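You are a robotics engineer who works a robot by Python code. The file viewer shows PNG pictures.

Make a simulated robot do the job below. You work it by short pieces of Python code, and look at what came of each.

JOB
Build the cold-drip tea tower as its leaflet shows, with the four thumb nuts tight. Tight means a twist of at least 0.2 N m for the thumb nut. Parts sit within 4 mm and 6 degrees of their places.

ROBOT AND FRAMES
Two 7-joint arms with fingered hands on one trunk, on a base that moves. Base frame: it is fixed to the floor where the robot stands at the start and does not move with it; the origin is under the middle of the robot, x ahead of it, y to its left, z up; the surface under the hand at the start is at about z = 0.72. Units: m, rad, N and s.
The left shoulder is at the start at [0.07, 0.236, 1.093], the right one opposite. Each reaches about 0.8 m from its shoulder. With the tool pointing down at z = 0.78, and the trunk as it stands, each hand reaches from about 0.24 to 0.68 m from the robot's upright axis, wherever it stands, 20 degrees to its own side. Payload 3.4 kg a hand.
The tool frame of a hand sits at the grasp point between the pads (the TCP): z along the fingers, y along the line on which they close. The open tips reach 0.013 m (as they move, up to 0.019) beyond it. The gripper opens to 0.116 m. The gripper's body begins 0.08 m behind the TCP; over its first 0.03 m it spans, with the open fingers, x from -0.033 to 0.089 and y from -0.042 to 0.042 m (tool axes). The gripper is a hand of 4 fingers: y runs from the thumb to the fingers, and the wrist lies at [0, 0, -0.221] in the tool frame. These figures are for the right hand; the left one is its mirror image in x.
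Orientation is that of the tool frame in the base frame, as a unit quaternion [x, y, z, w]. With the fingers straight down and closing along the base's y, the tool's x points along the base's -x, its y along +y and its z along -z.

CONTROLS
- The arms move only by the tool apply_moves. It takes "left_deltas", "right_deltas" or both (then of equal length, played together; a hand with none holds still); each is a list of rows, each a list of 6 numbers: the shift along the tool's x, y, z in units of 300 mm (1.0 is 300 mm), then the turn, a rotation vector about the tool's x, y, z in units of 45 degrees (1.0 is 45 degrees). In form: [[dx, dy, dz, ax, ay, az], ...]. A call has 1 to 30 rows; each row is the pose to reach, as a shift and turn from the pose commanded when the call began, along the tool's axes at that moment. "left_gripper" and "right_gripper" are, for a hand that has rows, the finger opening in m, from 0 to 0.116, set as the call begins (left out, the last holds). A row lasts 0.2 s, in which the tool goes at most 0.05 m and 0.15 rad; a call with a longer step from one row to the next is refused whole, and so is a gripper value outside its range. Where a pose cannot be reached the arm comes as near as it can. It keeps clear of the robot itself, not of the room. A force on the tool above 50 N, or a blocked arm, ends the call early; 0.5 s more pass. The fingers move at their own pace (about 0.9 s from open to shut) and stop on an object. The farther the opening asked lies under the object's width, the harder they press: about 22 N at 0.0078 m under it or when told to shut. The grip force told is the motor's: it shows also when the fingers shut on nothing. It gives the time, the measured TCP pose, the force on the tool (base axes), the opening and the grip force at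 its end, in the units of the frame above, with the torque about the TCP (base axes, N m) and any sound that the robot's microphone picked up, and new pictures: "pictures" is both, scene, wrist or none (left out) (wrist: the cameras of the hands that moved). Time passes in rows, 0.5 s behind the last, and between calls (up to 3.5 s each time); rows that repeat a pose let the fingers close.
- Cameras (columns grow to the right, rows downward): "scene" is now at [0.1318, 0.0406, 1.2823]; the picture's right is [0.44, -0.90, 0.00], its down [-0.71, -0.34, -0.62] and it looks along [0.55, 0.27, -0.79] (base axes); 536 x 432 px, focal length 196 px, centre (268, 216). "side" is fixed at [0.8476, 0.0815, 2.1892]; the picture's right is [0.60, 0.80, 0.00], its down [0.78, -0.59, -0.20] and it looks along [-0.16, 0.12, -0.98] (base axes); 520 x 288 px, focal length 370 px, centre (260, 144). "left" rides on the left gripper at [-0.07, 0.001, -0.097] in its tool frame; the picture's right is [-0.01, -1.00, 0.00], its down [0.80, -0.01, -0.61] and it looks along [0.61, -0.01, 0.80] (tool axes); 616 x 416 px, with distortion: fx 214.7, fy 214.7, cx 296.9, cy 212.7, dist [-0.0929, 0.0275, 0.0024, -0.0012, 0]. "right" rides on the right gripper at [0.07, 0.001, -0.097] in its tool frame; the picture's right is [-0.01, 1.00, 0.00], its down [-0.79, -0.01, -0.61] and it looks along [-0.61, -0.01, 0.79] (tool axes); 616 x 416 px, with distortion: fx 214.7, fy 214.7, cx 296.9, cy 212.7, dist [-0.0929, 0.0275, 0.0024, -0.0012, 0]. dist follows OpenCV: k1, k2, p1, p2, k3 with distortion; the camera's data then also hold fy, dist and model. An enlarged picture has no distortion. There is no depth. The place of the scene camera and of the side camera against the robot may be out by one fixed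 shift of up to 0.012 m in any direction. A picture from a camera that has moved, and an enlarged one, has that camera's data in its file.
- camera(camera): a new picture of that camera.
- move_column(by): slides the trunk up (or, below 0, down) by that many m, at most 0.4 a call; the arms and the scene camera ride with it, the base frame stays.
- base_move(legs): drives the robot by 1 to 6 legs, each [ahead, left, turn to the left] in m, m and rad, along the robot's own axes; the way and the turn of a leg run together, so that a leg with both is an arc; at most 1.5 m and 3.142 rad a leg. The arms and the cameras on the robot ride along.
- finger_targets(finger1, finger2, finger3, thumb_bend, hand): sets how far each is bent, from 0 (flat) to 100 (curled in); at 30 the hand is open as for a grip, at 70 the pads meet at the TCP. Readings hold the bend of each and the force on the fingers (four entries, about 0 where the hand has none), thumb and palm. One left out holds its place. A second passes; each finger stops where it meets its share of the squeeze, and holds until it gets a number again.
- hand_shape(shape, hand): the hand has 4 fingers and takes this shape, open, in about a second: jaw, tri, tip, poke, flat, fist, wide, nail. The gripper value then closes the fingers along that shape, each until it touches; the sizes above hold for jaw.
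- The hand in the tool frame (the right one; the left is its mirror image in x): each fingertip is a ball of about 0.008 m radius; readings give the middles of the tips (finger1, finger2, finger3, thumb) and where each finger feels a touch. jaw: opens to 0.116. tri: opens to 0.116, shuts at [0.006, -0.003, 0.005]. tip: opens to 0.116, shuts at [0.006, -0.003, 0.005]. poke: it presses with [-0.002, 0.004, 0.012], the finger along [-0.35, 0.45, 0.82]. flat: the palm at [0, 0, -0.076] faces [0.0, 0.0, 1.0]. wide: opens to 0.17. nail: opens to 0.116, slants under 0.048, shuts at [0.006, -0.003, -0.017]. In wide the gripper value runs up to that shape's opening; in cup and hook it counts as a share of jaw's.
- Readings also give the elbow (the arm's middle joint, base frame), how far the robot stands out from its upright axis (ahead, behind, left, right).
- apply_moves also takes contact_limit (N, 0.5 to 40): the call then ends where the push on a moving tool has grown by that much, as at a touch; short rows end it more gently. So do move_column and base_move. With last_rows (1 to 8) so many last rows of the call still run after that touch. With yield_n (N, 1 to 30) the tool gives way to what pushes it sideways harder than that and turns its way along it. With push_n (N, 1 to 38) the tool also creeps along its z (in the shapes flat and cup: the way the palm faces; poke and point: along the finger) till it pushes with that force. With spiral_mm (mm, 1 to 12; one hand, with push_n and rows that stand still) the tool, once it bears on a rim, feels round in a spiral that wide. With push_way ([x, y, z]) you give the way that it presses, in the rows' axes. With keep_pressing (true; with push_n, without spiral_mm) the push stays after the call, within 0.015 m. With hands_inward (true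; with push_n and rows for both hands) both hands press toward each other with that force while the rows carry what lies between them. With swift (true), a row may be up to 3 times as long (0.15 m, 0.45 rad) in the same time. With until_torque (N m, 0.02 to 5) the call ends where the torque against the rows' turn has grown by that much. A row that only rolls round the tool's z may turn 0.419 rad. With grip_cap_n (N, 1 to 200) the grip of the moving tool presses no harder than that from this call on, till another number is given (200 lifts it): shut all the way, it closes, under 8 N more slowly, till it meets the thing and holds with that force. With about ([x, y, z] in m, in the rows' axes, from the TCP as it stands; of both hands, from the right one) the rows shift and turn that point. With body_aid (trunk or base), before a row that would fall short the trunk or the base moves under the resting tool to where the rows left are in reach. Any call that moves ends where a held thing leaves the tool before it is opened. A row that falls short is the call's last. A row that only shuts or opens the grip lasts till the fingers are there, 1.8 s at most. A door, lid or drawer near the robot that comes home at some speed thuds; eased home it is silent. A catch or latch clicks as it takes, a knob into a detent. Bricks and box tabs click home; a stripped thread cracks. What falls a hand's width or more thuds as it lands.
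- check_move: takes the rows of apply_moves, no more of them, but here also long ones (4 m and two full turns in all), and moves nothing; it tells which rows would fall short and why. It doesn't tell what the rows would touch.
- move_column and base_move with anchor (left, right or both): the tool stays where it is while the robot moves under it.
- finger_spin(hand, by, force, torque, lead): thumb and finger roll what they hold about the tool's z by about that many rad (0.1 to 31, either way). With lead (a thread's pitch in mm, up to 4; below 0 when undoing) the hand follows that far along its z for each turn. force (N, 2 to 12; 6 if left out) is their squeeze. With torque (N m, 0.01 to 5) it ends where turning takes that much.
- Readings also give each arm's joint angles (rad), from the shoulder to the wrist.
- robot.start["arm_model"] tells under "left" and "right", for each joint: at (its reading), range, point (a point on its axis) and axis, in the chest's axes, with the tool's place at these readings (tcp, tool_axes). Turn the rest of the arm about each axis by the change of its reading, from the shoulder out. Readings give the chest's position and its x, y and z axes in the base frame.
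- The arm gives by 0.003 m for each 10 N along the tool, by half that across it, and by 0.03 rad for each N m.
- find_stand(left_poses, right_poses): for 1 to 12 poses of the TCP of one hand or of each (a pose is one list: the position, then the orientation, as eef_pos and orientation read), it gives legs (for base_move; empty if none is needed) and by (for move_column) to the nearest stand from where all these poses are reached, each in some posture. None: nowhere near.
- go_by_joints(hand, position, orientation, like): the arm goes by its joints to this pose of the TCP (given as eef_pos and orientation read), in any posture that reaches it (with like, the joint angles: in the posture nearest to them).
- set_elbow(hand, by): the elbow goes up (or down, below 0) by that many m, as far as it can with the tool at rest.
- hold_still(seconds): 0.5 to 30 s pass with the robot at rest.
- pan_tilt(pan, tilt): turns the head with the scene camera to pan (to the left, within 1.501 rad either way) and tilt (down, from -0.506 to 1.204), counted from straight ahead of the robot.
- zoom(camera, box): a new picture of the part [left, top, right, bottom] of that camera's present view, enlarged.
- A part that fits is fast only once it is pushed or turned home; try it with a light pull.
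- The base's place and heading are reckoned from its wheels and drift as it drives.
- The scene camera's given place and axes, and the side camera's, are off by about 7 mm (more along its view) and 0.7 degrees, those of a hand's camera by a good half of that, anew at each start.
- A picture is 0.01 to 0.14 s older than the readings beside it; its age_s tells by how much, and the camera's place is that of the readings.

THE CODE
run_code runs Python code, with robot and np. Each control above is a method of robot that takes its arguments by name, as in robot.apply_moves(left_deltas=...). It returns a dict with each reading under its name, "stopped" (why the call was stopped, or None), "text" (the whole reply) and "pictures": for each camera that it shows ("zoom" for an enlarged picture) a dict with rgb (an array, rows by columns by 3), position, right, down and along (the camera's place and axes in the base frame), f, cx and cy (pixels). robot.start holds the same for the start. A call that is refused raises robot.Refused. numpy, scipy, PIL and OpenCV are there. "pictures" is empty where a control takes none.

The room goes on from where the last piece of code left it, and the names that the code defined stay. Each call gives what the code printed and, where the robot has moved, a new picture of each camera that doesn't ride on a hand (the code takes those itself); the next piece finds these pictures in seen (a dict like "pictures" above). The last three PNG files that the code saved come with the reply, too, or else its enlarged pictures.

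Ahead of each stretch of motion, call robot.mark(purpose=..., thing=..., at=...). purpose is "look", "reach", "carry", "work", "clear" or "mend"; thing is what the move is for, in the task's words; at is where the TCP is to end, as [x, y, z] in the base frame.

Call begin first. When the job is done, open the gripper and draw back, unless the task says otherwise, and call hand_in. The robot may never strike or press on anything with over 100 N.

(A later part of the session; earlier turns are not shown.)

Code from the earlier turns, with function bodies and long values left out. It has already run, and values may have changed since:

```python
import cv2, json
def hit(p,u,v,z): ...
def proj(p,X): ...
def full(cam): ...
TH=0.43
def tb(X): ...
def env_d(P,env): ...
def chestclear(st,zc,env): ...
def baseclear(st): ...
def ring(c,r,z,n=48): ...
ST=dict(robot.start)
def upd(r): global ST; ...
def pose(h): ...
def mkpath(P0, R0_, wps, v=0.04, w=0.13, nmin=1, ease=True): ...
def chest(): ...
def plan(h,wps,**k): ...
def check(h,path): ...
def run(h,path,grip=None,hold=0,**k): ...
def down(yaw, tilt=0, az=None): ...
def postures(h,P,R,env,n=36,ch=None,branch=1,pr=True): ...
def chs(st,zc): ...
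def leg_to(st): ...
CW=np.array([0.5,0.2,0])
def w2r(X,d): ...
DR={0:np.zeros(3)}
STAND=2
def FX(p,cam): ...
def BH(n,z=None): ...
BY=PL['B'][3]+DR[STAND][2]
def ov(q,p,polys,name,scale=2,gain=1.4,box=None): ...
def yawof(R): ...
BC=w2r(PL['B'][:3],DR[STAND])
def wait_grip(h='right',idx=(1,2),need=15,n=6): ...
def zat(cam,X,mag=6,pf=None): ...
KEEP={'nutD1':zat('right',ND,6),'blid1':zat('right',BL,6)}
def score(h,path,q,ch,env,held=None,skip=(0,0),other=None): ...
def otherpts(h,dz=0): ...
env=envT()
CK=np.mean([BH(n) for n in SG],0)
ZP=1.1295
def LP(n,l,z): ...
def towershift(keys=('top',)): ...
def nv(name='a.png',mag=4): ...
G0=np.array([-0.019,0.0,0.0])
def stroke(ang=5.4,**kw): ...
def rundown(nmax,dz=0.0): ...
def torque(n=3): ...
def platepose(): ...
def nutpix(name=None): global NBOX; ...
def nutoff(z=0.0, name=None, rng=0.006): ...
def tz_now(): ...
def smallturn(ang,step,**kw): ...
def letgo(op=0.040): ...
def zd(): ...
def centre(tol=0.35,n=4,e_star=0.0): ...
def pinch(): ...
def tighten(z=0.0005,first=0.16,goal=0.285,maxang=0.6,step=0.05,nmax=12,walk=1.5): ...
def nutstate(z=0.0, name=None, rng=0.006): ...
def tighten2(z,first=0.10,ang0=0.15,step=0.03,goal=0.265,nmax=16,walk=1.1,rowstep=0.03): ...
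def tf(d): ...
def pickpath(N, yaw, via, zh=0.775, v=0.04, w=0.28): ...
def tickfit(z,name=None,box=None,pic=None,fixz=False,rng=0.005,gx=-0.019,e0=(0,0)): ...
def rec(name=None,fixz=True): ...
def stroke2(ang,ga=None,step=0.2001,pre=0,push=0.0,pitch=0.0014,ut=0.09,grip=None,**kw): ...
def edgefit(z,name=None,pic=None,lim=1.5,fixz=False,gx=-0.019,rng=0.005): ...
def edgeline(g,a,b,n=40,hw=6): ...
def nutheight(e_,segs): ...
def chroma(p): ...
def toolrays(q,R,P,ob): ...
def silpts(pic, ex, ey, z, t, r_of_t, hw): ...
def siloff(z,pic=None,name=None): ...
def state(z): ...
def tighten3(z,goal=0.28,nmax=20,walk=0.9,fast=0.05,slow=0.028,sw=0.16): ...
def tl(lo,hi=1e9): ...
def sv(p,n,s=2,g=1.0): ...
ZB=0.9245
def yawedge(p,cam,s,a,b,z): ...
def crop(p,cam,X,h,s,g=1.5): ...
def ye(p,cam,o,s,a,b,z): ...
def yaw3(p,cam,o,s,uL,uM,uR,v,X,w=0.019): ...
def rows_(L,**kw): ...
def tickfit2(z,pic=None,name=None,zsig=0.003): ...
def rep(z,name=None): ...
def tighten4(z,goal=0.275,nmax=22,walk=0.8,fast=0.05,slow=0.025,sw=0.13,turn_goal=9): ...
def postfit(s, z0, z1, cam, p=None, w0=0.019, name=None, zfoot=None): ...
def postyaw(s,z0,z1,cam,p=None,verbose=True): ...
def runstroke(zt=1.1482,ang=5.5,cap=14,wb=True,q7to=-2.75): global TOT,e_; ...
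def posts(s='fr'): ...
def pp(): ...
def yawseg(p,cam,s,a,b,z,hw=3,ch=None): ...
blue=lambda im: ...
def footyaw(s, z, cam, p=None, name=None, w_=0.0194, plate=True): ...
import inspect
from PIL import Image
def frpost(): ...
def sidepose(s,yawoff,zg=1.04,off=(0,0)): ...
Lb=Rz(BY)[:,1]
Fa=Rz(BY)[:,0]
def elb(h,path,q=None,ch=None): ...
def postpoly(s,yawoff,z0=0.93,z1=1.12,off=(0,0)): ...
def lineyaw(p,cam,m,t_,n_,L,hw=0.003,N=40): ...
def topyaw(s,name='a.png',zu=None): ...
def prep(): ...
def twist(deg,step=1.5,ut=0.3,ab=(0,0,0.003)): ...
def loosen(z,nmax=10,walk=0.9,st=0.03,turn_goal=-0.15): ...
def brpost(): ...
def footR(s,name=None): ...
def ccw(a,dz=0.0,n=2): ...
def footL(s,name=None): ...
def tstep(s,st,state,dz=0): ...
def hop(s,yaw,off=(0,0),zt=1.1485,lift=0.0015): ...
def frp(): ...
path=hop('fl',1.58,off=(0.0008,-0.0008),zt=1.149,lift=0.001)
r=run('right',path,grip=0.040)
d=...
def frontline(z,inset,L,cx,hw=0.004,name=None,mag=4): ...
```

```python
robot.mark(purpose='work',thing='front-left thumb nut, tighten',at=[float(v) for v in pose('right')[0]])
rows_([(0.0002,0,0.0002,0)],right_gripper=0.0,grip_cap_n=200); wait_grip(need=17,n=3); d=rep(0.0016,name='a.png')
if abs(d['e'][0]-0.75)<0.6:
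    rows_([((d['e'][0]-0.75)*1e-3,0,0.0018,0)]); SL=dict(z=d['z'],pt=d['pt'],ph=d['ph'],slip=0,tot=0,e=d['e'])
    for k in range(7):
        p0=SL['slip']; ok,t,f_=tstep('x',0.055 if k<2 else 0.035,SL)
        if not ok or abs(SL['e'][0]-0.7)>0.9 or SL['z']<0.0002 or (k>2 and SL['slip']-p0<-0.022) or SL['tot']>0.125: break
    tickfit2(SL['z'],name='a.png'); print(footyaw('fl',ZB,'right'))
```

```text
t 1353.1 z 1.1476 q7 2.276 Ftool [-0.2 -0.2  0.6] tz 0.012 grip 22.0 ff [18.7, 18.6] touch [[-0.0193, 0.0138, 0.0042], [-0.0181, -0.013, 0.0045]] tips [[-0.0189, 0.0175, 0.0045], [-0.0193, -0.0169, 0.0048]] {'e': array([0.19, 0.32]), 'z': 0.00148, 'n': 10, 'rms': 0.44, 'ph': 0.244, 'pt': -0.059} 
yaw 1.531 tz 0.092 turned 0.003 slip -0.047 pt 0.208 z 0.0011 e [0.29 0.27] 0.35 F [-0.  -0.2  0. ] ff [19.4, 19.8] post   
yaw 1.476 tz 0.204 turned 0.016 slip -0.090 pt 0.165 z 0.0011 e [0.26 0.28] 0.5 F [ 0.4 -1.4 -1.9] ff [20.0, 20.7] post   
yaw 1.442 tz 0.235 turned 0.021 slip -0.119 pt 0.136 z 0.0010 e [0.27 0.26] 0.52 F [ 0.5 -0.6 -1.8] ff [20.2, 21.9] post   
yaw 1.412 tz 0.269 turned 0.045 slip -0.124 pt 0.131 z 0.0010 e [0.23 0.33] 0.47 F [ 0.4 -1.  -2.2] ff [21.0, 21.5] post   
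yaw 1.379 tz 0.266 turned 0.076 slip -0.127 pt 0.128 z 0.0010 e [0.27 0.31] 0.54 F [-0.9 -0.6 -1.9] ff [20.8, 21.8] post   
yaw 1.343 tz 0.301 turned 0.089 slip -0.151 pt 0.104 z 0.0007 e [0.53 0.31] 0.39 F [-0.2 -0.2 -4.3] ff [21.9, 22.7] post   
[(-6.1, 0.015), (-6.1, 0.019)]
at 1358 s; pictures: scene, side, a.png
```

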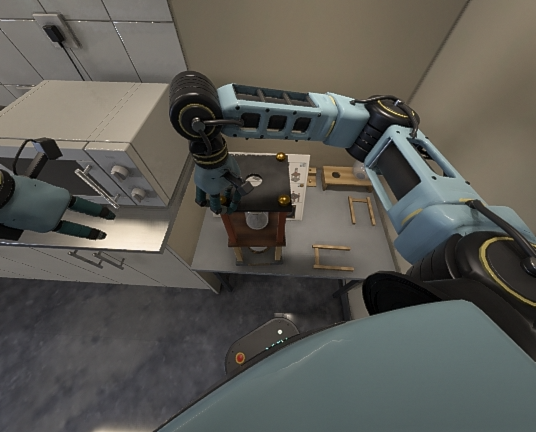

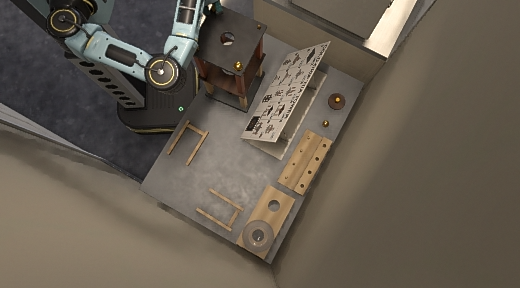

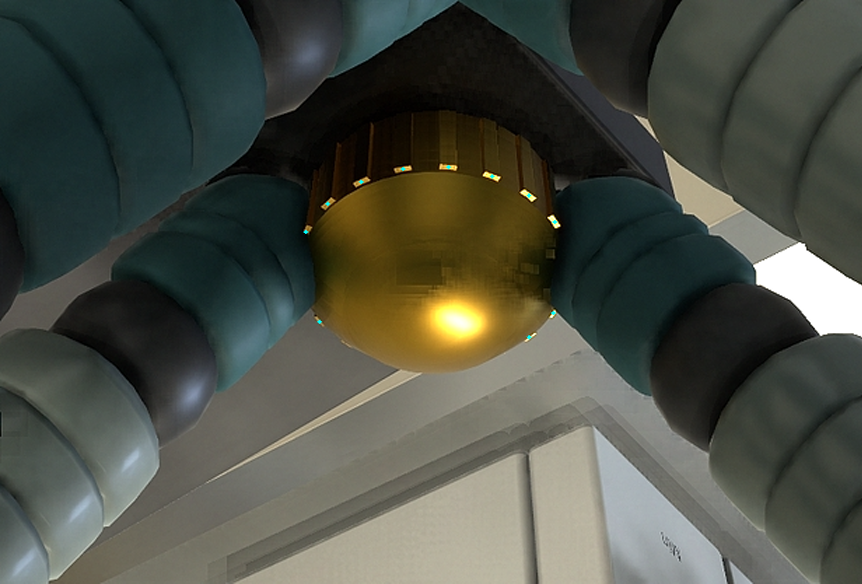

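```python
ccw(0.16,dz=-0.0012); d=rep(0.001); print(footyaw('fl',ZB,'right'),footyaw('fl',ZB,'right'),'black',frontline(1.132,0.0195,0.025,0.05,mag=2.5),towershift(('top','base')))
```

```text
yaw 1.496 q7 2.37 tz -0.029 F [ 0.6 -1.1 -0.3] [1.72 0.29]  
t 1358.8 z 1.1477 q7 2.367 Ftool [ 0.6 -1.1 -0.3] tz -0.029 grip 21.8 ff [18.7, 19.4] touch [[-0.0197, 0.0128, 0.0045], [-0.0171, -0.0129, 0.0048]] tips [[-0.0189, 0.0175, 0.0045], [-0.0193, -0.0181, 0.0039]] {'e': array([0.82, 0.32]), 'z': 0.00088, 'n': 12, 'rms': 0.56, 'ph': 0.297, 'pt': -0.092} 
[(-4.9, 0.017), (-4.9, 0.014)] [(-5.0, 0.012), (-4.9, 0.011)] black (-0.71, np.float64(0.87), 0.057) {'ctr': [0.0, 0.0], 'base': [-0.0, -0.0]}
at 1359 s; pictures: scene, side, 2616_zoom.png, 2617_zoom.png, 2618_zoom.png
```

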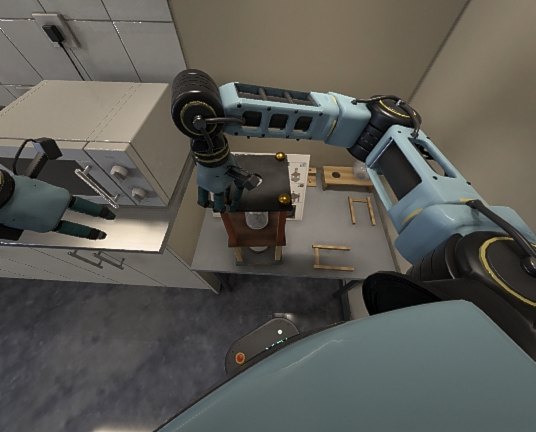

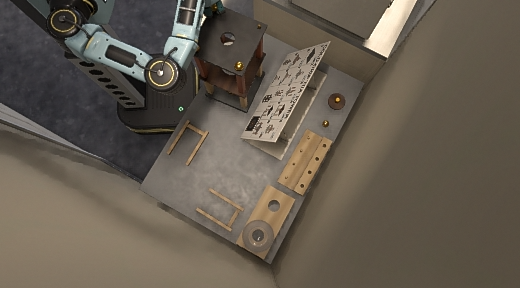

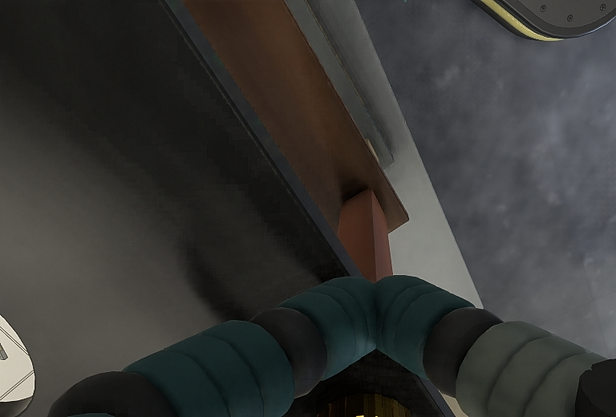

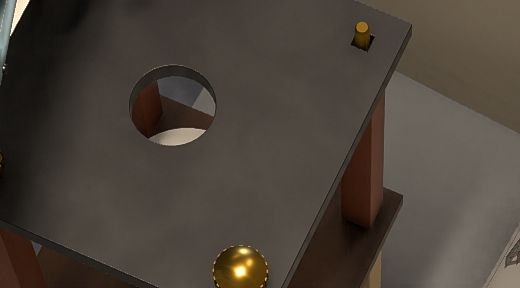

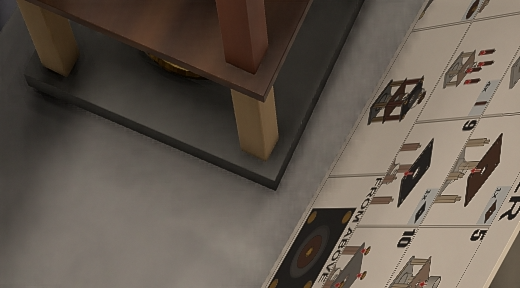

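```python
import itertools,time
ND=w2r(np.array([0.7082,0.5283,0.735]),DR[STAND]); LIDP=w2r(np.array([0.660,0.6225,0.75]),DR[STAND]); GLP=w2r(np.array([0.894,0.043,0.885]),DR[STAND])
print(tb(ND),tb(LIDP),tb(GLP))
def bp(P,R,ch,n=20,env_=None):
    L=postures('right',P,R,env if env_ is None else env_,n=n,ch=ch,pr=False); best=(-9,None)
    for q,d,ds,E in L:
        q2=q.copy(); q2[6]=0
        if not(0.9<q[0]<2.9) or q[4]>0: continue
        s=min(d,ds,margin(q2)*0.25)
        if s>best[0]: best=(s,q)
    return best
envx=dict(env); envx['nuts']=([0.454,0.16,1.145],[0.09,0.09,0.015],env['kplate'][2])
t0=time.time(); res=[]
Rd=down(1.8)
for a,b,h,zc in itertools.product((0.16,0.19,0.22,0.25),(-0.12,-0.08,-0.04,0.0),(0.85,1.0,1.15,1.3),(1.12,1.17,1.22)):
    st=(a,b,h); bc=baseclear(st); cc=chestclear(st,zc,envx)
    if bc<0.015 or cc<0.02: continue
    ch=chs(st,zc); s1=bp(ND-Rd@G0,Rd,ch,env_=envx)[0]
    if s1<-1: continue
    s2=bp(LIDP-Rd@G0,Rd,ch,env_=envx)[0]; res.append((min(s1,s2,cc,bc),st,zc,round(bc,3),round(cc,3),round(s1,3),round(s2,3)))
res.sort(reverse=True); print(time.time()-t0)
for r_ in res[:15]: print(r_)
```

```text
[0.8619 0.1809 0.735 ] [0.858  0.2866 0.75  ] [ 0.8254 -0.3375  0.885 ]
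1.9823055267333984
(np.float64(0.03197822920047266), (0.22, -0.04, 1.15), 1.12, np.float64(0.032), np.float64(0.038), np.float64(0.032), np.float64(0.033))
(np.float64(0.02928208905318691), (0.22, 0.0, 1.15), 1.12, np.float64(0.032), np.float64(0.029), np.float64(0.036), np.float64(0.031))
(np.float64(0.02535164374971319), (0.22, 0.0, 1.15), 1.22, np.float64(0.032), np.float64(0.025), np.float64(0.037), np.float64(0.03))
(np.float64(0.0247372681985149), (0.25, 0.0, 0.85), 1.12, np.float64(0.026), np.float64(0.025), np.float64(0.037), np.float64(0.03))
(np.float64(0.02415948216014903), (0.22, -0.04, 1.15), 1.17, np.float64(0.032), np.float64(0.024), np.float64(0.037), np.float64(0.033))
(np.float64(0.02290021021673215), (0.22, -0.04, 1.15), 1.22, np.float64(0.032), np.float64(0.032), np.float64(0.037), np.float64(0.023))
(np.float64(0.022669146317018385), (0.22, -0.04, 1.3), 1.22, np.float64(0.023), np.float64(0.04), np.float64(0.037), np.float64(0.032))
(np.float64(0.022669146317018385), (0.22, -0.04, 1.3), 1.17, np.float64(0.023), np.float64(0.035), np.float64(0.037), np.float64(0.034))
(np.float64(0.01836628445685573), (0.19, 0.0, 1.15), 1.12, np.float64(0.062), np.float64(0.032), np.float64(0.026), np.float64(0.018))
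(np.float64(0.01762283910437852), (0.19, -0.04, 1.3), 1.17, np.float64(0.049), np.float64(0.032), np.float64(0.034), np.float64(0.018))
(np.float64(0.01717679853611777), (0.19, -0.08, 1.3), 1.12, np.float64(0.021), np.float64(0.078), np.float64(0.027), np.float64(0.017))
(np.float64(0.016246141147600514), (0.19, -0.04, 1.15), 1.12, np.float64(0.062), np.float64(0.062), np.float64(0.021), np.float64(0.016))
(np.float64(0.015563800307046183), (0.22, -0.04, 1.0), 1.12, np.float64(0.043), np.float64(0.044), np.float64(0.035), np.float64(0.016))
(np.float64(0.012538784099519043), (0.19, 0.0, 1.15), 1.17, np.float64(0.062), np.float64(0.022), np.float64(0.03), np.float64(0.013))
(np.float64(0.012487368377100502), (0.19, 0.0, 1.0), 1.12, np.float64(0.073), np.float64(0.048), np.float64(0.026), np.float64(0.012))
at 1359 s; pictures: none, as the robot has not moved
```

```python
envG=dict(envx); envG['globeT']=([0.456,0.16,1.19],[0.057,0.057,0.06],None)
res=[]; t0=time.time()
for a,b,h in itertools.product((0.20,0.21,0.22,0.23,0.24),(-0.11,-0.09,-0.07,-0.05),(1.0,1.08,1.15,1.22,1.3)):
    st=(a,b,h); bc=baseclear(st); cc=min(chestclear(st,zc,envG) for zc in (1.12,1.17,1.22,1.3))
    if bc<0.018 or cc<0.035: continue
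    best=(-9,)
    for zc in (1.12,1.16,1.20):
        ch=chs(st,zc); s1=bp(ND-Rd@G0,Rd,ch,env_=envx)[0]; s2=bp(LIDP-Rd@G0,Rd,ch,env_=envx)[0]
        if min(s1,s2)>best[0]: best=(min(s1,s2),zc,s1,s2)
    s3=max((bp(BH('bl',1.15)-Rd@G0,Rd,chs(st,zc),env_=envx)[0],zc) for zc in (1.16,1.22,1.28,1.34))
    s4=max((bp(np.r_[BC[:2],1.26],Rd,chs(st,zc),env_=envx)[0],zc) for zc in (1.22,1.28,1.34,1.40))
    s5=max((bp(GLP,Rd,chs(st,zc),env_={k:v for k,v in envx.items() if k!='globe'})[0],zc) for zc in (1.16,1.22,1.28,1.34))
    res.append((min(best[0],s3[0],s4[0],s5[0],cc*0.6),st,round(bc,3),round(cc,3),np.round(best,3),np.round(s3,3),np.round(s4,3),np.round(s5,3)))
res.sort(key=lambda t:-t[0]); print(time.time()-t0)
for r_ in res[:15]: print(*r_)
```

```text
9.346753597259521
0.026643782573560218 (0.2, -0.07, 1.3) 0.02 0.06 [0.027 1.12  0.032 0.027] [0.087 1.22 ] [0.067 1.28 ] [0.034 1.34 ]
0.026311070232129467 (0.21, -0.05, 1.3) 0.03 0.044 [0.033 1.16  0.037 0.033] [0.07 1.22] [0.052 1.28 ] [0.034 1.28 ]
0.025967259572642717 (0.2, -0.05, 1.22) 0.042 0.049 [0.026 1.12  0.029 0.026] [0.087 1.22 ] [0.067 1.28 ] [0.034 1.34 ]
0.025845297097256498 (0.2, -0.05, 1.3) 0.035 0.043 [0.026 1.16  0.036 0.026] [0.064 1.22 ] [0.05 1.28] [0.034 1.28 ]
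0.025508679993253847 (0.24, -0.05, 1.0) 0.023 0.043 [0.026 1.12  0.037 0.026] [0.118 1.28 ] [0.092 1.28 ] [0.034 1.34 ]
0.025301756447599286 (0.21, -0.07, 1.22) 0.021 0.05 [0.025 1.12  0.03  0.025] [0.103 1.22 ] [0.082 1.28 ] [0.034 1.34 ]
0.023757654488496063 (0.21, -0.05, 1.22) 0.035 0.04 [0.031 1.12  0.033 0.031] [0.088 1.22 ] [0.067 1.28 ] [0.034 1.34 ]
0.022801050079139816 (0.21, -0.05, 1.15) 0.042 0.038 [0.025 1.12  0.027 0.025] [0.103 1.22 ] [0.08 1.28] [0.034 1.34 ]
0.02157478403275051 (0.22, -0.07, 1.15) 0.021 0.047 [0.022 1.12  0.029 0.022] [0.108 1.28 ] [0.085 1.28 ] [0.034 1.28 ]
0.021379654457027525 (0.23, -0.07, 1.08) 0.023 0.051 [0.021 1.12  0.037 0.021] [0.123 1.28 ] [0.085 1.28 ] [0.034 1.34 ]
0.021249216776136837 (0.22, -0.05, 1.3) 0.023 0.035 [0.037 1.16  0.037 0.037] [0.071 1.22 ] [0.052 1.28 ] [0.034 1.28 ]
0.01920538139564444 (0.2, -0.07, 1.22) 0.028 0.058 [0.019 1.12  0.026 0.019] [0.103 1.22 ] [0.082 1.28 ] [0.034 1.34 ]
0.01833230630699262 (0.2, -0.05, 1.15) 0.049 0.046 [0.018 1.12  0.023 0.018] [0.103 1.22 ] [0.08 1.28] [0.034 1.34 ]
0.017398783180972793 (0.21, -0.05, 1.08) 0.047 0.04 [0.017 1.12  0.034 0.017] [0.107 1.28 ] [0.086 1.28 ] [0.034 1.34 ]
0.016698258035819466 (0.23, -0.05, 1.0) 0.033 0.042 [0.017 1.12  0.037 0.017] [0.12 1.28] [0.087 1.28 ] [0.034 1.34 ]
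at 1359 s; pictures: none, as the robot has not moved
```

```python
S2=(0.21,-0.055,1.24)
def curstand():
    x_,y_,h_=ST['robot x, y, heading']; a=tb([x_,y_,0]); return np.array([a[0],a[1],h_-TH])
def arc(s0,s1,n=12):
    th=s1[2]-s0[2]; d=Rz(-s0[2])[:2,:2]@(np.array(s1[:2])-s0[:2]); Vf=lambda t:np.eye(2) if abs(t)<1e-6 else np.array([[np.sin(t),-(1-np.cos(t))],[1-np.cos(t),np.sin(t)]])/t
    v=np.linalg.solve(Vf(th),d); return [np.r_[np.array(s0[:2])+Rz(s0[2])[:2,:2]@Vf(th*k)@v*k,s0[2]+th*k] for k in np.linspace(0,1,n)],[float(v[0]),float(v[1]),float(th)]
s0=curstand(); print(s0)
def ridecheck(sts,lift=0.06,zc=None):
    o,Rb=chest(); out=[]
    for st in sts:
        ch=chs(st,o[2] if zc is None else zc); row=[baseclear(st),chestclear(st,ch[0][2],envx)]
        for h in('left','right'):
            X,r_=otherpts(h,lift if h=='right' else 0); X=(X-o)@Rb@ch[1].T+ch[0]; row.append((env_d(tb(X),envx)-r_[:,None]).min())
        print(np.round(st,3),np.round(row,3))
A_,leg=arc(s0,S2); print(leg); ridecheck(A_)
for zc in (1.14,):
    for nm,P_ in (('D',ND-Rd@G0),('lid',LIDP-Rd@G0)):
        print(nm); postures('right',P_,Rd,envx,n=30,ch=chs(S2,zc))
```

```text
[-0.0368  0.071   0.551 ]
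[0.057066643761141705, -0.27689527374605066, 0.6890000000000001]
[-0.037  0.071  0.551] [0.198 0.23  0.175 0.023]
[-0.019  0.053  0.614] [0.175 0.211 0.176 0.023]
[0.001 0.036 0.676] [0.154 0.192 0.177 0.023]
[0.021 0.02  0.739] [0.135 0.172 0.178 0.023]
[0.042 0.006 0.802] [0.119 0.153 0.178 0.023]
[ 0.064 -0.007  0.864] [0.104 0.135 0.179 0.023]
[ 0.087 -0.019  0.927] [0.091 0.117 0.179 0.024]
[ 0.111 -0.029  0.989] [0.081 0.101 0.179 0.026]
[ 0.135 -0.038  1.052] [0.073 0.087 0.18  0.03 ]
[ 0.16  -0.045  1.115] [0.068 0.076 0.18  0.036]
[ 0.185 -0.051  1.177] [0.057 0.065 0.18  0.042]
[ 0.21  -0.055  1.24 ] [0.03  0.047 0.18  0.049]
D
[ 0.25  0.59  0.36  1.27 -2.71  1.74  0.97] E [ 0.63 -0.04  0.93] clr -0.035 leaflet self 0.116 mar 0.15
[0.58 0.17 0.91 1.27 2.78 1.76 0.5 ] E [0.57 0.06 0.93] clr -0.039 tower self 0.065 mar 0.08
[0.69 0.1  1.06 1.27 2.59 1.7  0.39] E [0.56 0.09 0.94] clr -0.041 tower self 0.060 mar 0.27
[0.8  0.04 1.22 1.27 2.41 1.63 0.3 ] E [0.56 0.11 0.96] clr -0.047 post_br self 0.059 mar 0.37
[0.93 0.01 1.38 1.27 2.24 1.55 0.22] E [0.56 0.13 0.98] clr -0.057 post_br self 0.061 mar 0.41
[ 1.06 -0.01  1.54  1.27  2.07  1.45  0.15] E [0.56 0.15 1.01] clr -0.043 post_br self 0.066 mar 0.39
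[ 1.19 -0.    1.7   1.27  1.9   1.34  0.1 ] E [0.56 0.16 1.03] clr -0.040 post_br self 0.072 mar 0.40
[1.32 0.03 1.87 1.27 1.74 1.23 0.07] E [0.57 0.17 1.06] clr -0.045 post_br self 0.079 mar 0.43
[1.44 0.07 2.03 1.27 1.57 1.11 0.06] E [0.59 0.17 1.09] clr -0.045 post_br self 0.086 mar 0.48
[1.55 0.14 2.18 1.27 1.39 0.99 0.07] E [0.6  0.17 1.12] clr -0.052 kplate self 0.093 mar 0.39
[1.65 0.22 2.32 1.27 1.2  0.88 0.11] E [0.62 0.16 1.14] clr -0.040 nuts self 0.100 mar 0.24
[1.75 0.32 2.46 1.27 0.97 0.77 0.19] E [0.63 0.14 1.16] clr -0.028 nuts self 0.108 mar 0.10
[ 1.65  1.28 -2.31  1.27 -1.32  0.95  1.35] E [ 0.73 -0.05  1.13] clr 0.037 backwall self 0.174 mar 0.26
[ 1.19  1.34 -1.7   1.27 -1.5   1.06  1.37] E [ 0.73 -0.07  1.1 ] clr 0.031 leaflet self 0.176 mar 0.86
[ 0.66  1.31 -1.03  1.27 -1.68  1.18  1.36] E [ 0.72 -0.08  1.07] clr 0.016 leaflet self 0.175 mar 0.83
[ 0.35  1.22 -0.57  1.27 -1.84  1.3   1.34] E [ 0.71 -0.09  1.05] clr -0.003 leaflet self 0.171 mar 0.71
[ 0.22  1.1  -0.28  1.27 -2.01  1.41  1.3 ] E [ 0.7  -0.09  1.02] clr -0.026 leaflet self 0.164 mar 0.60
[ 0.17  0.97 -0.08  1.27 -2.17  1.51  1.24] E [ 0.68 -0.09  0.99] clr -0.039 leaflet self 0.155 mar 0.50
[ 0.17  0.84  0.08  1.27 -2.34  1.6   1.17] E [ 0.67 -0.08  0.97] clr -0.038 leaflet self 0.143 mar 0.40
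[ 0.2   0.71  0.23  1.27 -2.52  1.68  1.08] E [ 0.65 -0.06  0.95] clr -0.034 leaflet self 0.130 mar 0.33
[-1.14  2.22  0.02  1.27 -0.6   0.66  1.06] E [0.71 0.02 1.18] clr 0.037 backwall self 0.153 mar 0.01
lid
[ 0.67  0.55  0.07  0.87 -2.77  1.64  1.05] E [0.65 0.05 0.98] clr -0.046 leaflet self 0.110 mar 0.09
[0.83 0.21 0.77 0.87 2.72 1.63 0.72] E [0.6  0.11 0.98] clr -0.027 leaflet self 0.081 mar 0.15
[0.9  0.15 0.94 0.87 2.52 1.59 0.65] E [0.59 0.12 0.99] clr -0.034 post_br self 0.078 mar 0.34
[0.98 0.11 1.12 0.87 2.33 1.54 0.59] E [0.58 0.14 1.  ] clr -0.039 post_br self 0.076 mar 0.47
[1.07 0.07 1.3  0.87 2.14 1.47 0.53] E [0.58 0.15 1.02] clr -0.041 post_br self 0.076 mar 0.47
[1.16 0.06 1.48 0.87 1.96 1.4  0.49] E [0.58 0.16 1.03] clr -0.036 post_br self 0.078 mar 0.46
[1.26 0.06 1.67 0.87 1.77 1.31 0.47] E [0.58 0.16 1.05] clr -0.040 post_br self 0.081 mar 0.46
[1.35 0.07 1.85 0.87 1.58 1.23 0.46] E [0.59 0.17 1.07] clr -0.043 post_br self 0.085 mar 0.47
[1.44 0.11 2.03 0.87 1.38 1.15 0.47] E [0.59 0.17 1.09] clr -0.043 kplate self 0.089 mar 0.51
[1.52 0.15 2.2  0.87 1.18 1.07 0.5 ] E [0.6  0.16 1.11] clr -0.050 kplate self 0.094 mar 0.36
[1.59 0.22 2.38 0.87 0.96 0.99 0.54] E [0.61 0.16 1.12] clr -0.046 kplate self 0.099 mar 0.19
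[1.65 0.29 2.55 0.87 0.73 0.93 0.61] E [0.63 0.15 1.14] clr -0.037 kplate self 0.105 mar 0.01
[ 1.57  0.89 -2.33  0.87 -1.03  1.01  1.27] E [0.7  0.05 1.12] clr 0.032 leaflet self 0.145 mar 0.24
[ 1.44  0.94 -2.04  0.87 -1.24  1.09  1.31] E [0.71 0.04 1.1 ] clr 0.029 leaflet self 0.148 mar 0.52
[ 1.29  0.97 -1.73  0.87 -1.44  1.17  1.33] E [0.71 0.03 1.09] clr 0.021 leaflet self 0.149 mar 0.84
[ 1.12  0.97 -1.4   0.87 -1.63  1.25  1.33] E [0.71 0.02 1.07] clr 0.011 leaflet self 0.149 mar 0.75
[ 0.97  0.94 -1.09  0.87 -1.82  1.34  1.32] E [0.7  0.02 1.05] clr -0.000 leaflet self 0.146 mar 0.67
[ 0.85  0.89 -0.8   0.87 -2.01  1.42  1.29] E [0.69 0.02 1.03] clr -0.015 leaflet self 0.141 mar 0.59
[ 0.76  0.81 -0.55  0.87 -2.19  1.49  1.25] E [0.68 0.02 1.01] clr -0.025 leaflet self 0.135 mar 0.52
[ 0.7   0.73 -0.32  0.87 -2.38  1.55  1.19] E [0.67 0.03 1.  ] clr -0.034 leaflet self 0.128 mar 0.45
[ 0.68  0.64 -0.12  0.87 -2.57  1.6   1.13] E [0.66 0.03 0.99] clr -0.042 leaflet self 0.119 mar 0.29
at 1359 s; pictures: none, as the robot has not moved
```

```python
P,R=pose('right'); robot.mark(purpose='clear',thing='front-left thumb nut',at=[float(v) for v in P+[0,0,0.065]])
run('right',[(P+[0,0,0.0005],R),(P+[0,0,0.002],R),(P+[0,0,0.02],R),(P+[0,0,0.05],R),(P+[0,0,0.065],R)],grip=0.040); print(ST['stopped'],pose('right')[0],towershift(('top','base')))
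robot.mark(purpose='reach',thing='fourth thumb nut',at=[float(v) for v in ND])
leg=leg_to(S2); print(leg); r=upd(robot.base_move(legs=[leg])); print(r['stopped'],curstand(),ST['chest position'],tb(pose('right')[0]),tb(pose('left')[0]),[l for l in r['text'].split('\n') if 'bump' in l or 'sound' in l])
sv(full('right'),'a.png',1.6,1.3); p=robot.zoom(camera='side',box=[130,0,330,111])['pictures']['zoom']; sv(p,'b.png',2,1.3)
```

```text
None [0.2422 0.3461 1.2115] {'ctr': [0.1, 0.4], 'base': [-0.0, -0.0]}
[0.05706664376114171, -0.27689527374605066, 0.689]
None [ 0.2089 -0.0542  1.231 ] [0.2134, 0.0391, 1.3156] [0.4323 0.3069 1.2109] [0.2191 0.4118 1.2058] []
at 1364 s; pictures: scene, side, a.png, b.png
```

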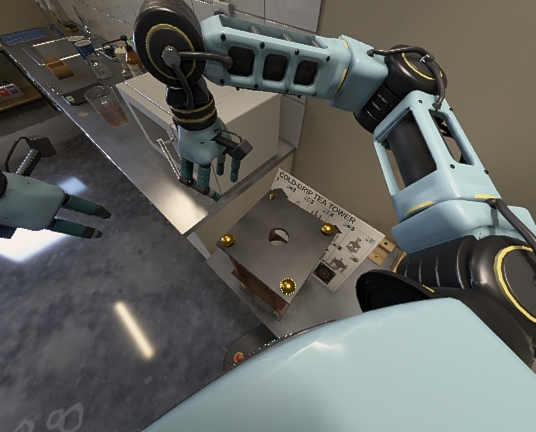

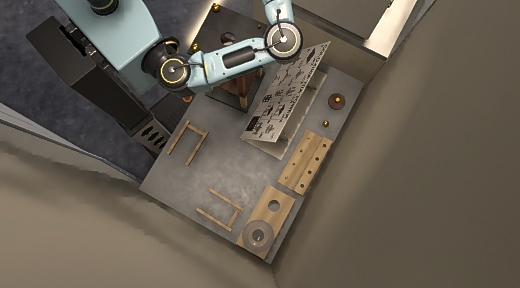

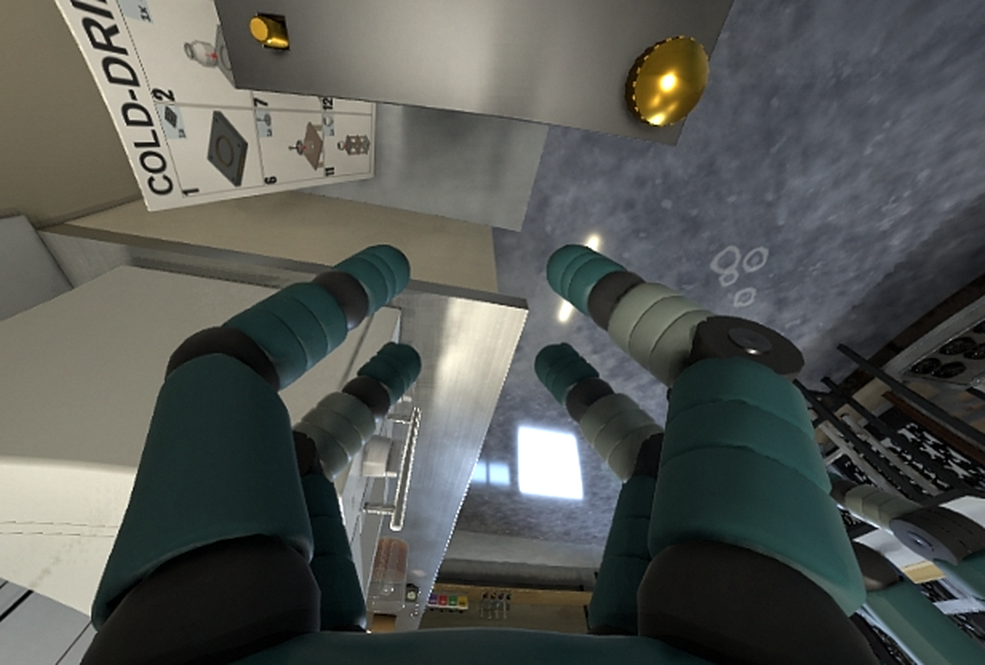

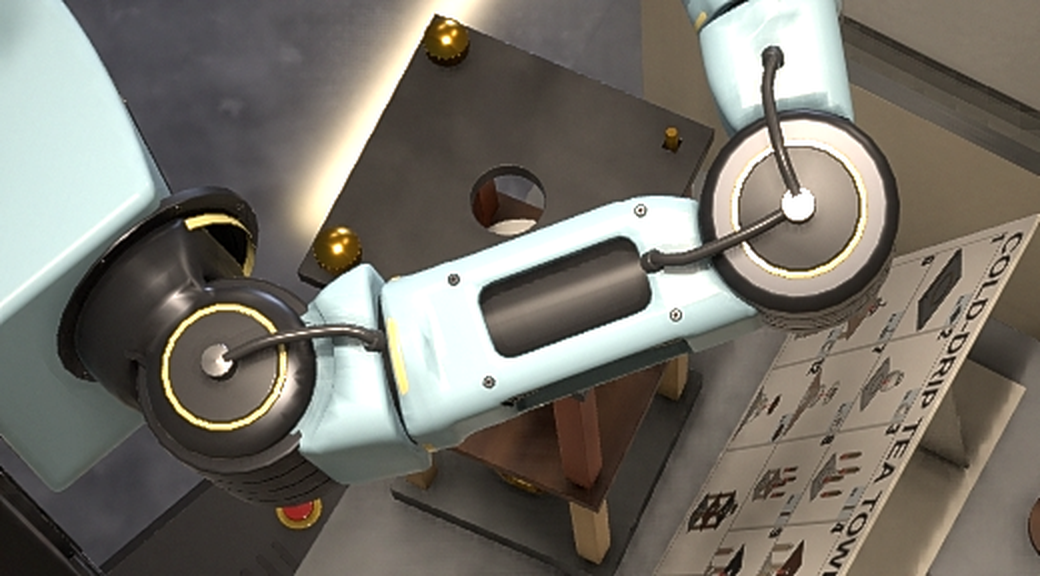

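```python
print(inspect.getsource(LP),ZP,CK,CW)
cor={n:LP(n,(sa*0.0195,sb*0.0195),1.132) for n,sa,sb in (('fl',-1,1),('bl',1,1),('fr',-1,-1),('br',1,-1))}
ims=[]
for cam,ns in (('right',('fl','bl')),('scene',('fl','bl','fr','br'))):
    for n in ns:
        p=zat(cam,cor[n],6); q=FX(p,cam); KEEP['loc_'+cam+n]=p
        im=ov(q,p,[cor[n][None],BH(n,1.132)[None]],None,1.0,1.8); u_,v_=proj(q,cor[n]).round().astype(int); print(cam,n,u_,v_)
        im=cv2.copyMakeBorder(im,100,100,100,100,cv2.BORDER_CONSTANT)[v_:v_+200,u_:u_+200]; ims.append(cv2.resize(im,None,fx=2,fy=2,interpolation=cv2.INTER_CUBIC))
Image.fromarray(np.vstack([np.hstack(ims[:3]),np.hstack(ims[3:])])).save('a.png')
```

```text
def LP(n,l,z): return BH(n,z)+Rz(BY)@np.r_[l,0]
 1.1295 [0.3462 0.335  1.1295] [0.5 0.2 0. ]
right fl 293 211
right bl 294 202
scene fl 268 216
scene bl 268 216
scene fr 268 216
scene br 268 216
at 1364 s; pictures: a.png
```

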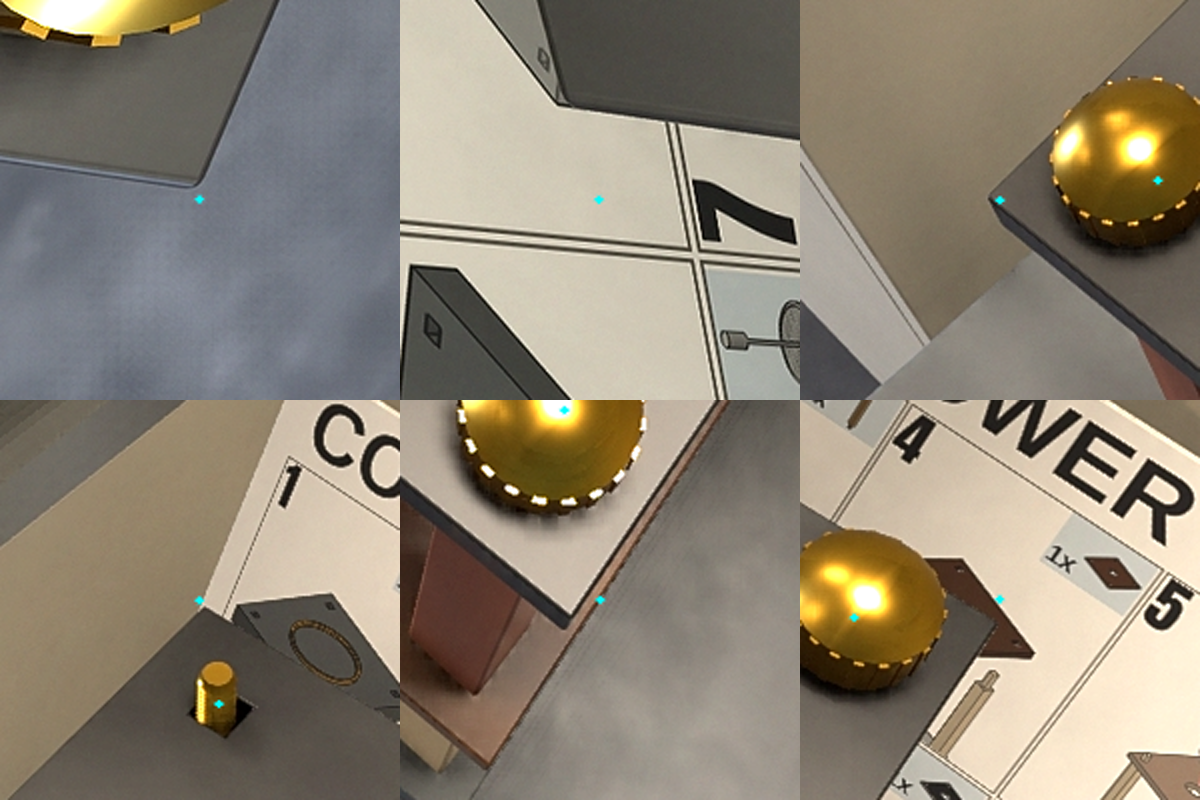

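```python
offs={('right','fl'):(-0.5,-6.5),('right','bl'):(-16,-47),('scene','fl'):(-5,-1.5),('scene','bl'):(3,3.5),('scene','fr'):(-15.5,6.5),('scene','br'):(-3,9.5)}
obs={}
for (cam,n),o in offs.items():
    q=FX(KEEP['loc_'+cam+n],cam); uv=proj(q,cor[n]).round()+o; X=hit(q,uv[0],uv[1],1.132); obs[cam,n]=X; print(cam,n,(Rz(-BY)@(X-cor[n])*1000).round(1))
for cam,prs in (('right',[('fl','bl')]),('scene',[('fl','bl'),('fr','br'),('fl','fr'),('bl','br')])):
    for a,b in prs:
        d=obs[cam,b]-obs[cam,a]; d0=cor[b]-cor[a]; print(cam,a,b,np.linalg.norm(d).round(4),np.degrees(np.arctan2(np.cross(d0,d)[2],d0@d)).round(2))
```

```text
right fl [ 0.4 -0.7  0. ]
right bl [ 0.3 -4.4  0. ]
scene fl [-0.6  1.9  0. ]
scene bl [-0.6 -2.1  0. ]
scene fr [-4.3  2.7  0. ]
scene br [-4.3 -1.   0. ]
right fl bl 0.189 -1.14
scene fl bl 0.1891 -1.2
scene fr br 0.189 -1.13
scene fl fr 0.1882 -1.13
scene bl br 0.1879 -1.14
at 1364 s; pictures: none, as the robot has not moved
```

```python
dth=-0.016; C2=np.r_[BC[:2],0.0]; dsh=Rz(BY)@np.array([-0.0015,-0.002,0])
fw=lambda X:(np.asarray(X,float)-C2)@Rz(dth).T+C2+dsh
iv=lambda X:(np.asarray(X,float)-C2-dsh)@Rz(dth)+C2
d2=DR[2]; DR[3]=np.r_[(fw(CW+[d2[0],d2[1],0])-CW)[:2],d2[2]+dth]; old=BH('bl',1.0); STAND=3; print(DR[3],BH('bl',1.0)-fw(old))
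TH0=0.43; TH=TH0+dth; BY=BY+dth; BC=fw(np.r_[BC[:2],0])[:len(BC)] if len(BC)==2 else fw(BC); CK=fw(CK); Fa=Rz(BY)[:,0]; Lb=Rz(BY)[:,1]
def tb(X): return iv(X)@Rz(TH0)
def bt(X): return fw(np.asarray(X,float)@Rz(TH0).T)
ND,LIDP,GLP=fw(ND),fw(LIDP),fw(GLP); env=envx; print(curstand(),tb(ND),ND)
print('chest',[round(chestclear(curstand(),zc,envG),3) for zc in (1.12,1.15,1.18,1.21,1.25,1.3)])
p=zat('side',ND,6); ov(FX(p,'side'),p,[ring(ND,0.0139,0.734,30),ring(LIDP,0.036,0.728,40),ring(LIDP,0.01,0.755,20)],'a.png',2,1.3)
print(tb(np.array(ST['right_elbow'])),ST['right_joint angles'],yawof(pose('right')[1]))
```

```text
[-0.0047 -0.0082 -0.0221] [0. 0. 0.]
[ 0.2137 -0.056   1.247 ] [0.8619 0.1809 0.735 ] [0.7107 0.5154 0.735 ]
chest [np.float64(0.051), np.float64(0.043), np.float64(0.04), np.float64(0.046), np.float64(0.052), np.float64(0.04)]
[0.6575 0.1175 1.3615] [1.738, 0.59, -1.389, 1.85, -1.354, 1.798, 2.354] 2.1785098219735066
at 1364 s; pictures: a.png
```

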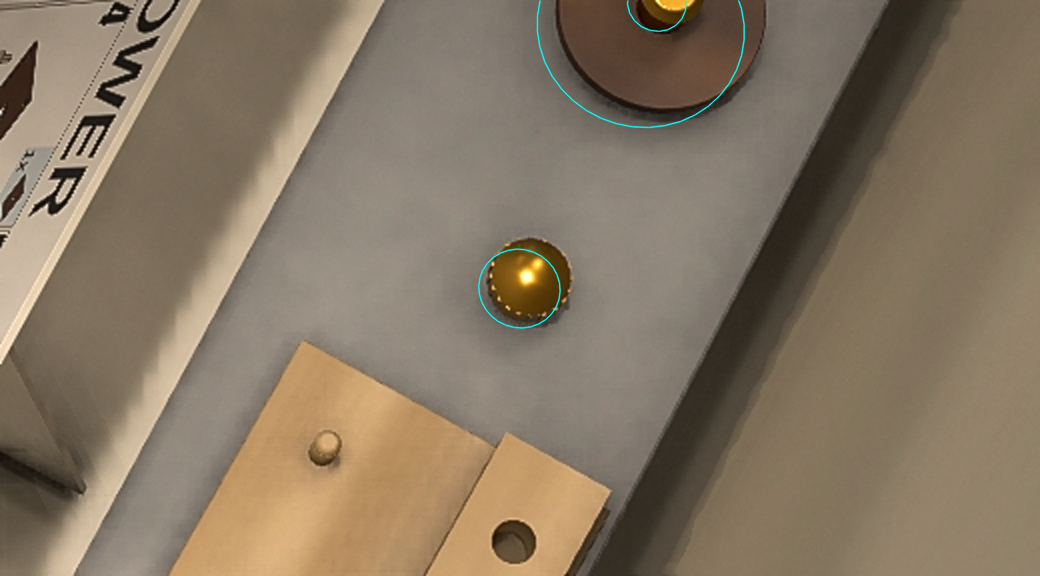

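```python
ND=fw([0.7082,0.5283,0.734]); LIDP=fw([0.660,0.6225,0.75]); GLP=fw([0.894,0.043,0.885])
q=FX(p,'side'); print(hit(q,531/2,277/2,0.734),ND,tb(ND))
P,R=pose('right'); qR=np.array(ST['right_joint angles']); o,Rb=chest()
for yaw in (1.8,):
  for drop in (0.12,0.15):
    Rn=down(yaw); top=np.r_[ND[:2],0.83+drop]-Rn@G0
    path1=plan('right',[(bt([0.62,0.25,1.21]),down((yawof(R)+yaw)/2)),(bt([0.83,0.18,1.10]),Rn),(top,Rn)])
    s1,q1=score('right',path1,qR,(o,Rb),env,other=otherpts('left')); print(drop,len(path1),s1,q1.round(2))
    ch2=(o-[0,0,drop],Rb); path2=mkpath(top-[0,0,drop],Rn,[(np.r_[top[:2],0.736],Rn)])
    print(score('right',path2,q1,ch2,env,skip=(0,3))); elb('right',path2,q1,ch2)
```

```text
[0.71   0.5212 0.734 ] [0.7109 0.52   0.734 ] [0.864 0.185 0.734]
0.12 17 {'arm': 0.035, 'hand': 0.028, 'mar': 0.142, 'self': 0.124, 'err': 0.0, 'other': 0.145} [ 1.28  1.41 -1.7   1.37 -1.53  1.16  1.39]
({'arm': 0.035, 'hand': 0.04, 'mar': 0.802, 'self': 0.168, 'err': 0.0}, array([ 1.099 ,  1.2185, -1.7637,  1.1195, -1.4257,  0.9287,  1.3029]))
[0.86  0.166 0.799] [ 1.23  1.36 -1.73  1.3  -1.51  1.08  1.37] E [ 0.73 -0.07  1.16] clr 0.035 backwall
[0.86  0.166 0.767] [ 1.16  1.29 -1.75  1.22 -1.47  1.    1.34] E [ 0.73 -0.06  1.15] clr 0.035 backwall
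[0.86  0.166 0.736] [ 1.1   1.22 -1.76  1.12 -1.43  0.93  1.3 ] E [ 0.73 -0.04  1.14] clr 0.035 backwall
0.15 16 {'arm': 0.035, 'hand': 0.028, 'mar': 0.142, 'self': 0.124, 'err': 0.0, 'other': 0.145} [ 1.33  1.45 -1.66  1.42 -1.55  1.24  1.4 ]
({'arm': 0.035, 'hand': 0.04, 'mar': 0.816, 'self': 0.173, 'err': 0.0}, array([ 1.1622,  1.2901, -1.7499,  1.2162, -1.4706,  0.9958,  1.3406]))
[0.86  0.166 0.799] [ 1.28  1.41 -1.7   1.37 -1.53  1.16  1.39] E [ 0.73 -0.08  1.14] clr 0.035 backwall
[0.86  0.166 0.767] [ 1.22  1.35 -1.73  1.3  -1.51  1.07  1.37] E [ 0.73 -0.07  1.13] clr 0.035 backwall
[0.86  0.166 0.736] [ 1.16  1.29 -1.75  1.22 -1.47  1.    1.34] E [ 0.73 -0.06  1.12] clr 0.035 backwall
at 1364 s; pictures: none, as the robot has not moved
```

```python
ND=np.array([0.7104,0.5206,0.734])
for drop in (0.08,0.10,0.12):
    Rn=down(1.8); top=np.r_[ND[:2],0.85+drop]-Rn@G0
    path1=plan('right',[(bt([0.62,0.25,1.21]),down((yawof(R)+1.8)/2)),(bt([0.83,0.18,1.10]),Rn),(top,Rn)])
    s1,q1=score('right',path1,qR,(o,Rb),env)
    ch2=(o-[0,0,drop],Rb); pk=np.r_[top[:2],0.736]; path2=mkpath(top-[0,0,drop],Rn,[(pk,Rn)]); s2,q2=score('right',path2,q1,ch2,env,skip=(0,3)); print(drop,s2,q2.round(2))
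    path3=mkpath(pk,Rn,[(pk+[0,0,0.2],Rn),(bt([0.78,0.2,1.13]),Rn),(bt([0.62,0.23,1.19]),Rn),(BH('bl',1.185)-Rn@G0,Rn),(BH('bl',1.148)-Rn@G0,Rn)]); s3,q3=score('right',path3,q2,ch2,env,skip=(3,3)); print('   ',s3,q3.round(2))
    # spin at the stud
    spin=[(BH('bl',1.148)-down(y_)@G0,down(y_)) for y_ in np.arange(1.8,1.8+6.3,0.3)]
    print('   spin',score('right',spin,q3,ch2,{k:v for k,v in env.items() if k not in('nuts','kplate','post_bl')})[0])
```

```text
0.08 {'arm': 0.035, 'hand': 0.04, 'mar': 0.802, 'self': 0.159, 'err': 0.0} [ 1.    1.1  -1.76  0.95 -1.35  0.86  1.23]
    {'arm': 0.035, 'hand': 0.028, 'mar': -0.008, 'self': 0.138, 'err': 0.0} [ 1.78  1.05 -1.33  2.17 -1.24  1.86  2.62]
   spin {'arm': 0.087, 'hand': 0.078, 'mar': -0.311, 'self': 0.133, 'err': 0.0}
0.1 {'arm': 0.035, 'hand': 0.04, 'mar': 0.8, 'self': 0.164, 'err': 0.0} [ 1.05  1.16 -1.77  1.04 -1.39  0.89  1.27]
    {'arm': 0.035, 'hand': 0.028, 'mar': -0.058, 'self': 0.138, 'err': 0.0} [ 1.81  1.03 -1.3   2.13 -1.2   1.9   2.62]
   spin {'arm': 0.068, 'hand': 0.078, 'mar': -0.285, 'self': 0.133, 'err': 0.0}
0.12 {'arm': 0.035, 'hand': 0.04, 'mar': 0.803, 'self': 0.168, 'err': 0.0} [ 1.1   1.22 -1.76  1.12 -1.43  0.93  1.3 ]
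    {'arm': 0.035, 'hand': 0.028, 'mar': -0.108, 'self': 0.138, 'err': 0.0} [ 1.84  1.   -1.27  2.09 -1.16  1.94  2.62]
   spin {'arm': 0.049, 'hand': 0.078, 'mar': -0.252, 'self': 0.133, 'err': 0.0}
at 1364 s; pictures: none, as the robot has not moved
```

```python
drop=0.11; Rn=down(1.8); top=np.r_[ND[:2],0.80+drop]-Rn@G0
path1=plan('right',[(bt([0.62,0.26,1.215]),down((yawof(R)+1.8)/2)),(bt([0.835,0.18,1.11]),Rn),(top+[0,0,0.06],Rn),(top,Rn)])
print(score('right',path1,qR,(o,Rb),env,other=otherpts('left')),check('right',path1))
robot.mark(purpose='reach',thing='fourth thumb nut',at=[float(v) for v in np.r_[top[:2],0.736]])
r=run('right',path1,grip=0.040); print(r['stopped'],pose('right')[0]-top,np.round(ST['right_joint angles'],2),tb(np.array(ST['right_elbow'])),ST['chest position'])
o,Rb=chest()
for h in('left','right'):
    X,r_=otherpts(h,-drop); d_=env_d(tb(X),env)-r_[:,None]; print(h,d_.min().round(3),list(env)[np.argmin(d_.min(0))])
p=zat('right',ND,4); ov(FX(p,'right'),p,[ring(ND,0.0139,0.734,30)],'a.png',1.5,1.5); sv(full('scene'),'b.png',2,1.2)
```

```text
({'arm': 0.035, 'hand': 0.028, 'mar': 0.131, 'self': 0.124, 'err': 0.0, 'other': 0.145}, array([ 1.2109,  1.3381, -1.7344,  1.2798, -1.4984,  1.0549,  1.3634])) every row is in reach
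None [-0.0003  0.0001  0.0011] [ 1.14  1.33 -1.66  1.27 -1.51  1.05  1.36] [ 0.7329 -0.0719  1.2811] [0.2153, 0.0381, 1.3207]
left 0.151 kplate
right 0.028 backwall
at 1368 s; pictures: scene, side, a.png, b.png
```

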